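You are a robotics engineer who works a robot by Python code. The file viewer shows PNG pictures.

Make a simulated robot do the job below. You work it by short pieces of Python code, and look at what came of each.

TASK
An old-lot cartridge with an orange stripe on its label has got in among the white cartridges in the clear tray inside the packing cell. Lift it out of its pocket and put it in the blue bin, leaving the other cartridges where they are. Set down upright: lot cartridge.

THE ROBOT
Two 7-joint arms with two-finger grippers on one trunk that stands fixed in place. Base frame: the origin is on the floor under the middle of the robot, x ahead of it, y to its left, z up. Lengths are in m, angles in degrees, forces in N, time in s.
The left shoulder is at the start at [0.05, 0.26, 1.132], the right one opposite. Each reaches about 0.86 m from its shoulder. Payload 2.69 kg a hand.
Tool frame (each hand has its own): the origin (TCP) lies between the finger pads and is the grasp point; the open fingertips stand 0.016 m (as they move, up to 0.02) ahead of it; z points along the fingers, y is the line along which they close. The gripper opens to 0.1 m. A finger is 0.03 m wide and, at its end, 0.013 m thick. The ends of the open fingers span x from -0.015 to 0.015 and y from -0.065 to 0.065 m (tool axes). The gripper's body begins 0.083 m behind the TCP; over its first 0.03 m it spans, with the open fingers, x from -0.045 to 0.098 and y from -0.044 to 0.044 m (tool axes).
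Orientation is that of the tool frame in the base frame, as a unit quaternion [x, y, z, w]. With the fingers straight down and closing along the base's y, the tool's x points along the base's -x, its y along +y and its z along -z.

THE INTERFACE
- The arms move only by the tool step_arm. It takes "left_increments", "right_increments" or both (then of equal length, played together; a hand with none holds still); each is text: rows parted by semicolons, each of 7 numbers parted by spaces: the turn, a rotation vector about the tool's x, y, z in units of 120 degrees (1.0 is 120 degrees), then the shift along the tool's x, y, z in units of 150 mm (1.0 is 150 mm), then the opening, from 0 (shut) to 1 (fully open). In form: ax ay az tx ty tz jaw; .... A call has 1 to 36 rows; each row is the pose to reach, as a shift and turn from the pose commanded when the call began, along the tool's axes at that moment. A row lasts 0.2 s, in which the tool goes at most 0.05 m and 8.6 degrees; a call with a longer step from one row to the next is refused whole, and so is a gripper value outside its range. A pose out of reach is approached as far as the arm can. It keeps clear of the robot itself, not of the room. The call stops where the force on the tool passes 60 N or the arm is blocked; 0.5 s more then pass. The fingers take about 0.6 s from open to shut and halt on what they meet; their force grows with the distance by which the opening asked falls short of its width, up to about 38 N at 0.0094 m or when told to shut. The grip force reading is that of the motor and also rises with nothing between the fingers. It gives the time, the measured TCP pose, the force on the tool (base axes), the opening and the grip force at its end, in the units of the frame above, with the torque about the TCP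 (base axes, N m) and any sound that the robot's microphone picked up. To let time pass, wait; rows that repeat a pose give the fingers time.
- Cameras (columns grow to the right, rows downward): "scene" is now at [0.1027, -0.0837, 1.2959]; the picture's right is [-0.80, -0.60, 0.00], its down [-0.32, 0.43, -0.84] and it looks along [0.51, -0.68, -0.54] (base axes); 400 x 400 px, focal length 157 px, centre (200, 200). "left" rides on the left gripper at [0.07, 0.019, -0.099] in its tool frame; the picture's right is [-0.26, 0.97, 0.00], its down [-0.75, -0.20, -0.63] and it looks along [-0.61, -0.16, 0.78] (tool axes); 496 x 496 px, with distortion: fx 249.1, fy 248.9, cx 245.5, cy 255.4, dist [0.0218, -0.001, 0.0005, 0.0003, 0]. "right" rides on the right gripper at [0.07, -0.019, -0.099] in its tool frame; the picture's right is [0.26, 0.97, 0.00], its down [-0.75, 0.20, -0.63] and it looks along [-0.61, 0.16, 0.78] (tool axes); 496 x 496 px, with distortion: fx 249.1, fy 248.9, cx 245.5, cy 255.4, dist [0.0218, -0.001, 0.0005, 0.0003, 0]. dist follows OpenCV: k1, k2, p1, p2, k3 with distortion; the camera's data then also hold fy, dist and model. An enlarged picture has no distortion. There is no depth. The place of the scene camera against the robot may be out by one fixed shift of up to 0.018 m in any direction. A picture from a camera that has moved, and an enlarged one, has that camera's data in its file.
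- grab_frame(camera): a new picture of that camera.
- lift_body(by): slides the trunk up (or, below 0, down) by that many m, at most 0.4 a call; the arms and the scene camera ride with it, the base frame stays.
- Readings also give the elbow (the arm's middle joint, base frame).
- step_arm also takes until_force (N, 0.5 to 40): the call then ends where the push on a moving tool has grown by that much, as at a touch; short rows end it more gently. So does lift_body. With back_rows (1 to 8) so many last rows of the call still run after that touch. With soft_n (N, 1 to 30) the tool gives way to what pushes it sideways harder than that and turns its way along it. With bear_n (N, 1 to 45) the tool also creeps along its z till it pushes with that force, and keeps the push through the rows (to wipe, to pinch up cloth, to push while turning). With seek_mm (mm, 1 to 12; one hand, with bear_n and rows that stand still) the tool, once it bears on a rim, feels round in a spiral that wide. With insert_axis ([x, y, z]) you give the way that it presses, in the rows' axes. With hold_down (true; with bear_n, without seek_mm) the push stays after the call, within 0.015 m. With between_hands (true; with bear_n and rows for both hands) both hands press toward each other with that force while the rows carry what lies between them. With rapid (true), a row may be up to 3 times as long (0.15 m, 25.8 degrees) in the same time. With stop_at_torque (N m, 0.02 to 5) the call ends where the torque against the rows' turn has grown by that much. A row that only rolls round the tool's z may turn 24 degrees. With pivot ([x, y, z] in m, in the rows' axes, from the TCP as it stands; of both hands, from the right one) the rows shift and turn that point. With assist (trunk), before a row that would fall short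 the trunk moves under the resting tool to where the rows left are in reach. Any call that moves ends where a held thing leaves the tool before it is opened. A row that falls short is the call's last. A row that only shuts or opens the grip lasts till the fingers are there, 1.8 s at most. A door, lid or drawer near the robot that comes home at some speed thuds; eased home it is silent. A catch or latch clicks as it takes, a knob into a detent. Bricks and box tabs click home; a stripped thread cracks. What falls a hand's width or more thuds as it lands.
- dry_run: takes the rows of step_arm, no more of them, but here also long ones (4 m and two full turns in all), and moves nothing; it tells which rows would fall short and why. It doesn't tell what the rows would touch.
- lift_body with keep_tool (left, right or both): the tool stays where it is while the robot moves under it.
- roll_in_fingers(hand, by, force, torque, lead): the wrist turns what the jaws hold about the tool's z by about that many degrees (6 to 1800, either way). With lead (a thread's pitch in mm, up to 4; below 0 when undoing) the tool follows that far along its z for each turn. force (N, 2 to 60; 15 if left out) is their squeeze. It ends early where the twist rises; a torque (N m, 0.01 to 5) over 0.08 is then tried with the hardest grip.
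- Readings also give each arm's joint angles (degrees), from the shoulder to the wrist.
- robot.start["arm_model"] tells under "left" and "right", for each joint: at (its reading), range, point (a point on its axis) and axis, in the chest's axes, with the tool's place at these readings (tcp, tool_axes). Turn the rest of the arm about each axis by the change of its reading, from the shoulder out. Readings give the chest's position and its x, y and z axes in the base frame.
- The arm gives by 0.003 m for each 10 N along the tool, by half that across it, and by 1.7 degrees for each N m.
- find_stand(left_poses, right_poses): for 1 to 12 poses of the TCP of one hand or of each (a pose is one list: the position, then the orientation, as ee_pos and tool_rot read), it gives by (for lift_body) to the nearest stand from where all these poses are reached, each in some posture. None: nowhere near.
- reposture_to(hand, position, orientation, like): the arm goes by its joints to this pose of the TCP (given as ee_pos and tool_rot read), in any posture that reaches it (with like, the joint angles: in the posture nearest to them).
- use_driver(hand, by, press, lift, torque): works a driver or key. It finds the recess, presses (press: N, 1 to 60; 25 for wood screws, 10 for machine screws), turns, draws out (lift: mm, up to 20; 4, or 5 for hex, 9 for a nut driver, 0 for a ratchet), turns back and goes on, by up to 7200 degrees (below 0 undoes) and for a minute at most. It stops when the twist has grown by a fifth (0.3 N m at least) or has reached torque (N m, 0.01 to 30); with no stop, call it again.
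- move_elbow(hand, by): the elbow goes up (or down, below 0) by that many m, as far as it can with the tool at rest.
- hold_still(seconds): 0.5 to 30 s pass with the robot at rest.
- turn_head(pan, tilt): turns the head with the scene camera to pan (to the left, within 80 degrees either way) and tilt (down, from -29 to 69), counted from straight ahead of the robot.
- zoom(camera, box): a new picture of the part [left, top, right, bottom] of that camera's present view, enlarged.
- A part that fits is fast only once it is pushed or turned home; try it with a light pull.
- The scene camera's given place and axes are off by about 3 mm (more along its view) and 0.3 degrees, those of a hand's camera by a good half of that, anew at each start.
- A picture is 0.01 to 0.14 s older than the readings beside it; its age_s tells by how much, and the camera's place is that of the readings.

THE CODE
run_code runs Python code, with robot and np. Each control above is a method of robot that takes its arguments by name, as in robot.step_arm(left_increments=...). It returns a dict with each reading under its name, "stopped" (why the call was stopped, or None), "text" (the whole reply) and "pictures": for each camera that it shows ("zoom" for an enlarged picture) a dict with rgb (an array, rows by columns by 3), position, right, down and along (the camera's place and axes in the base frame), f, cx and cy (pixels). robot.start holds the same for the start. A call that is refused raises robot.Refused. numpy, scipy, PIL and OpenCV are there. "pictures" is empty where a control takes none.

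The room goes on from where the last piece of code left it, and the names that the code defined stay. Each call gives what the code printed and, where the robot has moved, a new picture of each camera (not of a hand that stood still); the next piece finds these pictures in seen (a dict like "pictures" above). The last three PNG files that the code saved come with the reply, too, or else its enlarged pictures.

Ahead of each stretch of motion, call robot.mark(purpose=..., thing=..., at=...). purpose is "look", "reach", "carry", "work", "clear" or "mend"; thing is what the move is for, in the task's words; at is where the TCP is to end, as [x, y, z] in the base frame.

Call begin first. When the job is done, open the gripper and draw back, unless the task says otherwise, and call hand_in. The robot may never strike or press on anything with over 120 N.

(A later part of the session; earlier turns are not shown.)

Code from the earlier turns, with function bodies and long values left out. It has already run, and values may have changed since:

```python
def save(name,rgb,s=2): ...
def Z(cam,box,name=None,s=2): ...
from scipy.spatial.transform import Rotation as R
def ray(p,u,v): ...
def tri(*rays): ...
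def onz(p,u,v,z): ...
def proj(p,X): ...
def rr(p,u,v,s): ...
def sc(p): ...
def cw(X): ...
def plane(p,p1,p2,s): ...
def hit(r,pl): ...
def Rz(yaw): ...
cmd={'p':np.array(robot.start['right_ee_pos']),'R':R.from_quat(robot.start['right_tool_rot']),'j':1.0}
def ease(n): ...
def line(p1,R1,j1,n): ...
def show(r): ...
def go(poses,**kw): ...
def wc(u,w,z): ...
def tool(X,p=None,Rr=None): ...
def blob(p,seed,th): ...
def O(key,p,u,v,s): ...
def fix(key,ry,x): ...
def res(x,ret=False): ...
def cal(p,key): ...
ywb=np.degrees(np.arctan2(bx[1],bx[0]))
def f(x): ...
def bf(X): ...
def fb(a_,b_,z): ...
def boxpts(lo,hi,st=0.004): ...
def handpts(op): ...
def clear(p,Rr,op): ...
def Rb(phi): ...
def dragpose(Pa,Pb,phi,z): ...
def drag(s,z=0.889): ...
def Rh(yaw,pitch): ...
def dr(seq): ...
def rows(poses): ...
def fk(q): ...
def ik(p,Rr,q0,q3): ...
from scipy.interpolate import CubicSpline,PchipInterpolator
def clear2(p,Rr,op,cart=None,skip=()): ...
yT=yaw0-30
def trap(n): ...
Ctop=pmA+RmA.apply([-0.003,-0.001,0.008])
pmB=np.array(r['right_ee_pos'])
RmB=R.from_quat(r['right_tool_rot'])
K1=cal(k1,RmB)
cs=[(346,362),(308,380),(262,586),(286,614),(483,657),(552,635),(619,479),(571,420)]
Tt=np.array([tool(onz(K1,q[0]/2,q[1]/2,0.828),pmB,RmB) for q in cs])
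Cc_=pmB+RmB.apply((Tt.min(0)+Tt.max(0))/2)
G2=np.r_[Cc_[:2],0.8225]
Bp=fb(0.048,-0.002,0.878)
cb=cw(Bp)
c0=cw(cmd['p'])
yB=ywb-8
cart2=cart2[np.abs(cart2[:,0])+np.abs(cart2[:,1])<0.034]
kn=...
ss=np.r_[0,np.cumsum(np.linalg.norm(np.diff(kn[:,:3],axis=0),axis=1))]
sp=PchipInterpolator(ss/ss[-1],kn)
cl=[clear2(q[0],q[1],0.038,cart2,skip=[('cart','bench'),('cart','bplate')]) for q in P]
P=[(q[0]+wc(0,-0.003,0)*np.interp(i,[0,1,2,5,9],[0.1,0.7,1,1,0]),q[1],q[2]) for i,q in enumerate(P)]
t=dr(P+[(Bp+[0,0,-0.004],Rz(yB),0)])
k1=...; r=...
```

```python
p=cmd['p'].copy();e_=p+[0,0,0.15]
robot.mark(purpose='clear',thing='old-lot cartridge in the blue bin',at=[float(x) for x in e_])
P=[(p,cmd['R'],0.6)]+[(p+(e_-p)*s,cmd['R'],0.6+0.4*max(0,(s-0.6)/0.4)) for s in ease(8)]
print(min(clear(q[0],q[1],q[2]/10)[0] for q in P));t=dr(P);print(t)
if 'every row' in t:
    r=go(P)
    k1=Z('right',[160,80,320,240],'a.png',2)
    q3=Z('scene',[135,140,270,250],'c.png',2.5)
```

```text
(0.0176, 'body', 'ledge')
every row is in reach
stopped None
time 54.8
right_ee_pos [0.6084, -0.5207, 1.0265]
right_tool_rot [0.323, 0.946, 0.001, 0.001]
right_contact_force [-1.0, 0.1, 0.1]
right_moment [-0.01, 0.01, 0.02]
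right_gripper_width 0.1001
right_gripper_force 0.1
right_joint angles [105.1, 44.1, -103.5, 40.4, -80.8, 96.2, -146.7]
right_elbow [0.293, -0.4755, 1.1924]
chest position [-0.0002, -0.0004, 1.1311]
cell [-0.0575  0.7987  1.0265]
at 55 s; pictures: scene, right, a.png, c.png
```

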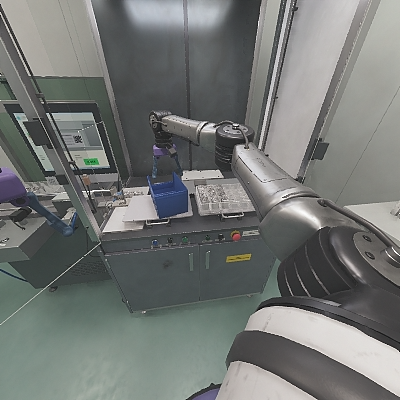

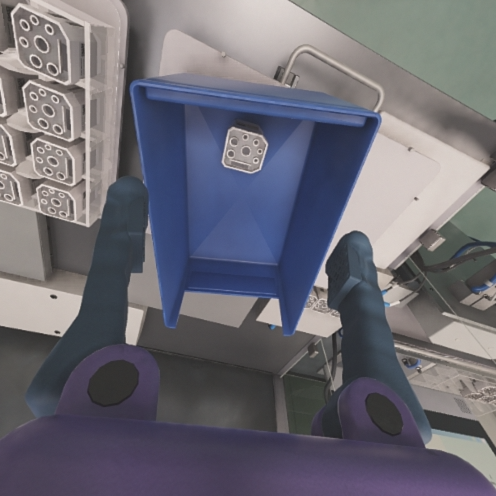

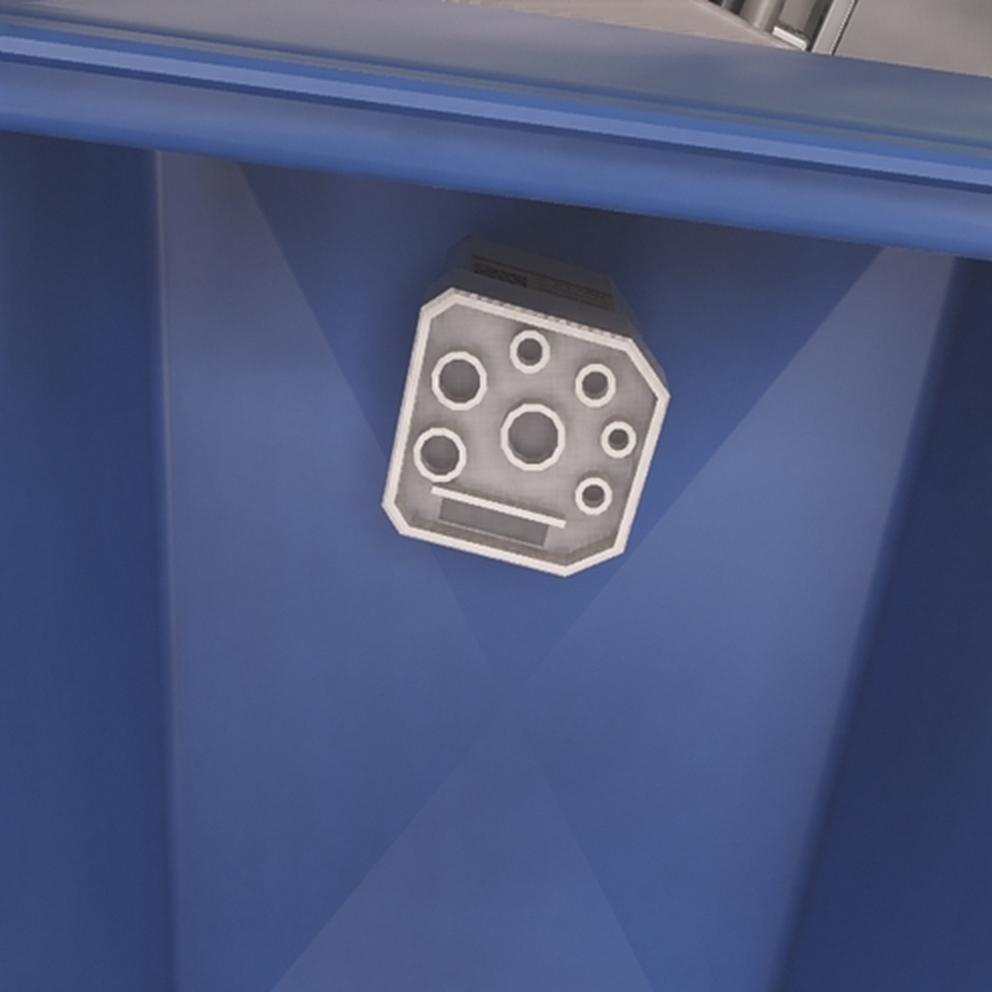

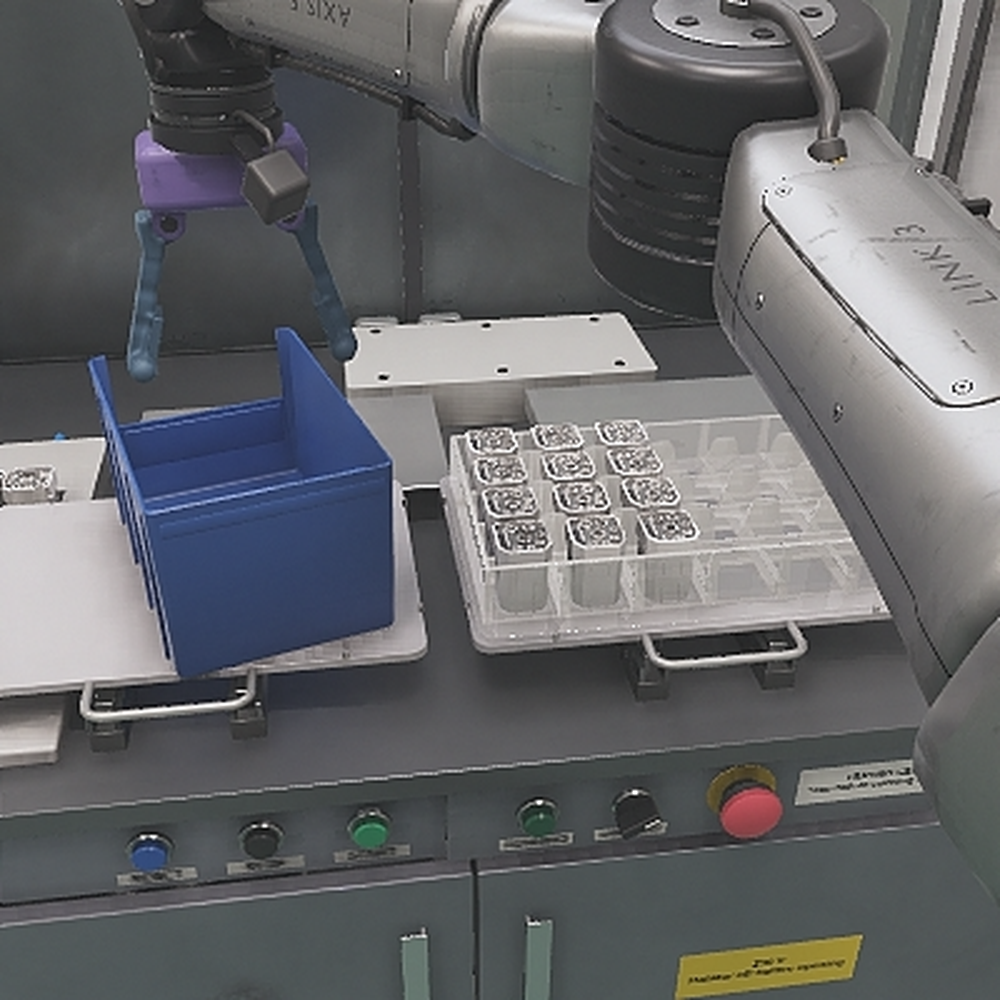

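```python
e_=wc(-0.01,0.61,1.06)
P=line(e_,cmd['R'],1.0,8);t=dr(P);print(t)
if 'every row' in t:
    robot.mark(purpose='clear',thing='packing cell',at=[float(x) for x in e_])
    r=go(P)
    q3=Z('scene',[135,140,270,250],'c.png',2.5)
```

```text
every row is in reach
stopped None
time 56.9
right_ee_pos [0.4433, -0.4236, 1.0591]
right_tool_rot [0.325, 0.946, 0.001, 0.002]
right_contact_force [0.3, 0.2, -0.3]
right_moment [-0.03, 0.03, 0.0]
right_gripper_width 0.1001
right_gripper_force 0.0
right_joint angles [117.7, 70.6, -101.1, 100.8, -78.3, 103.0, -111.5]
right_elbow [0.1641, -0.5674, 1.1887]
chest position [-0.0002, -0.0004, 1.1315]
cell [-0.0105  0.6131  1.0591]
at 57 s; pictures: scene, right, c.png
```

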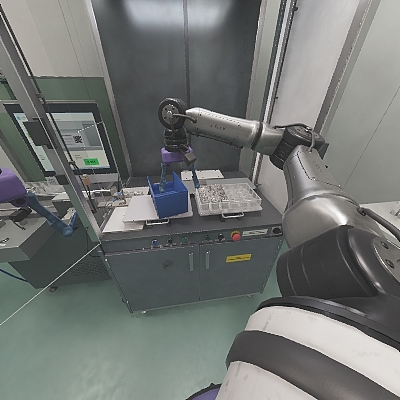

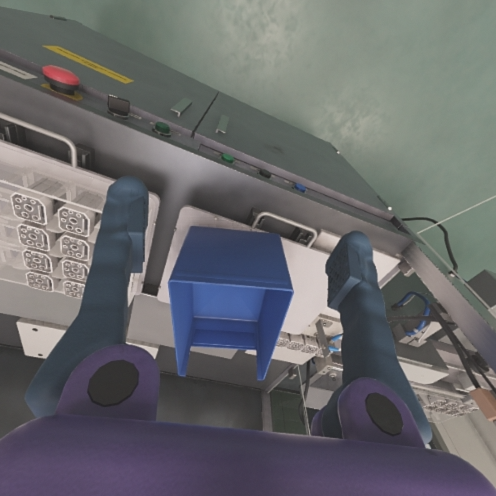

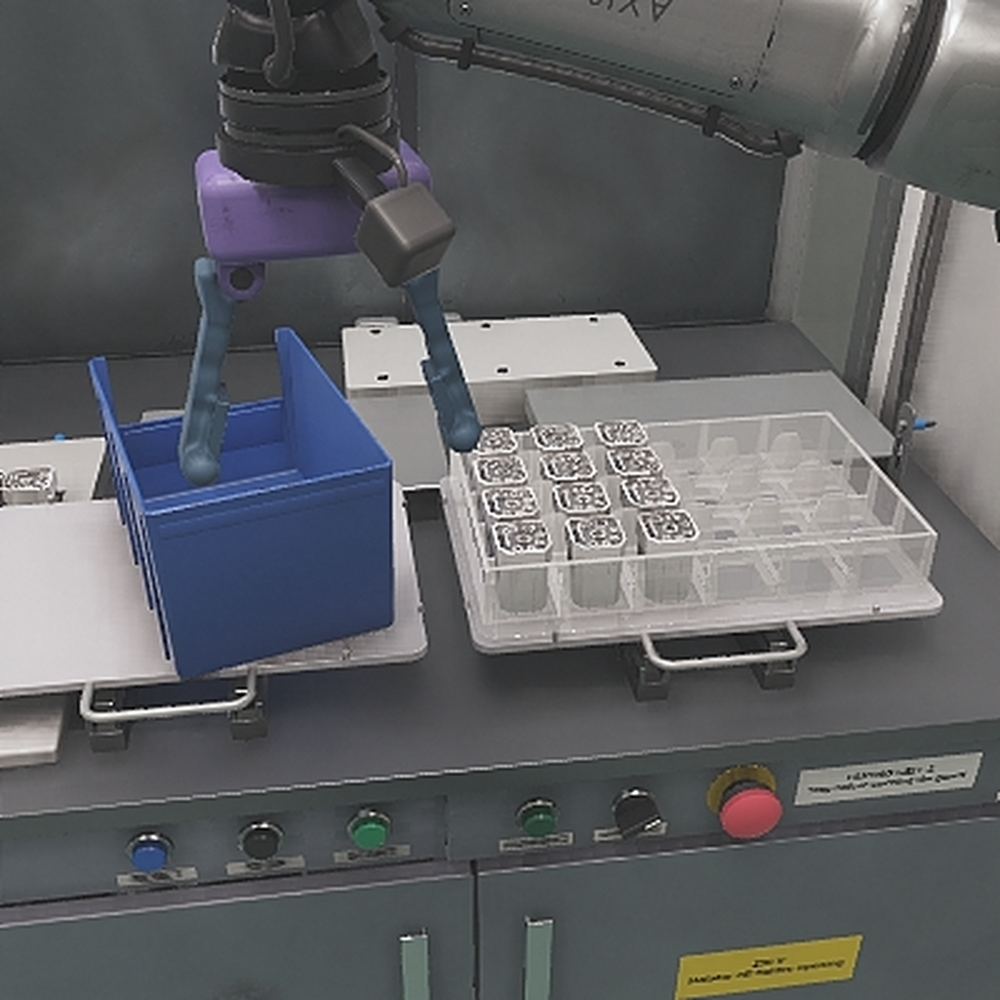

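Request:
hand_in()

```text
Handed in.
```

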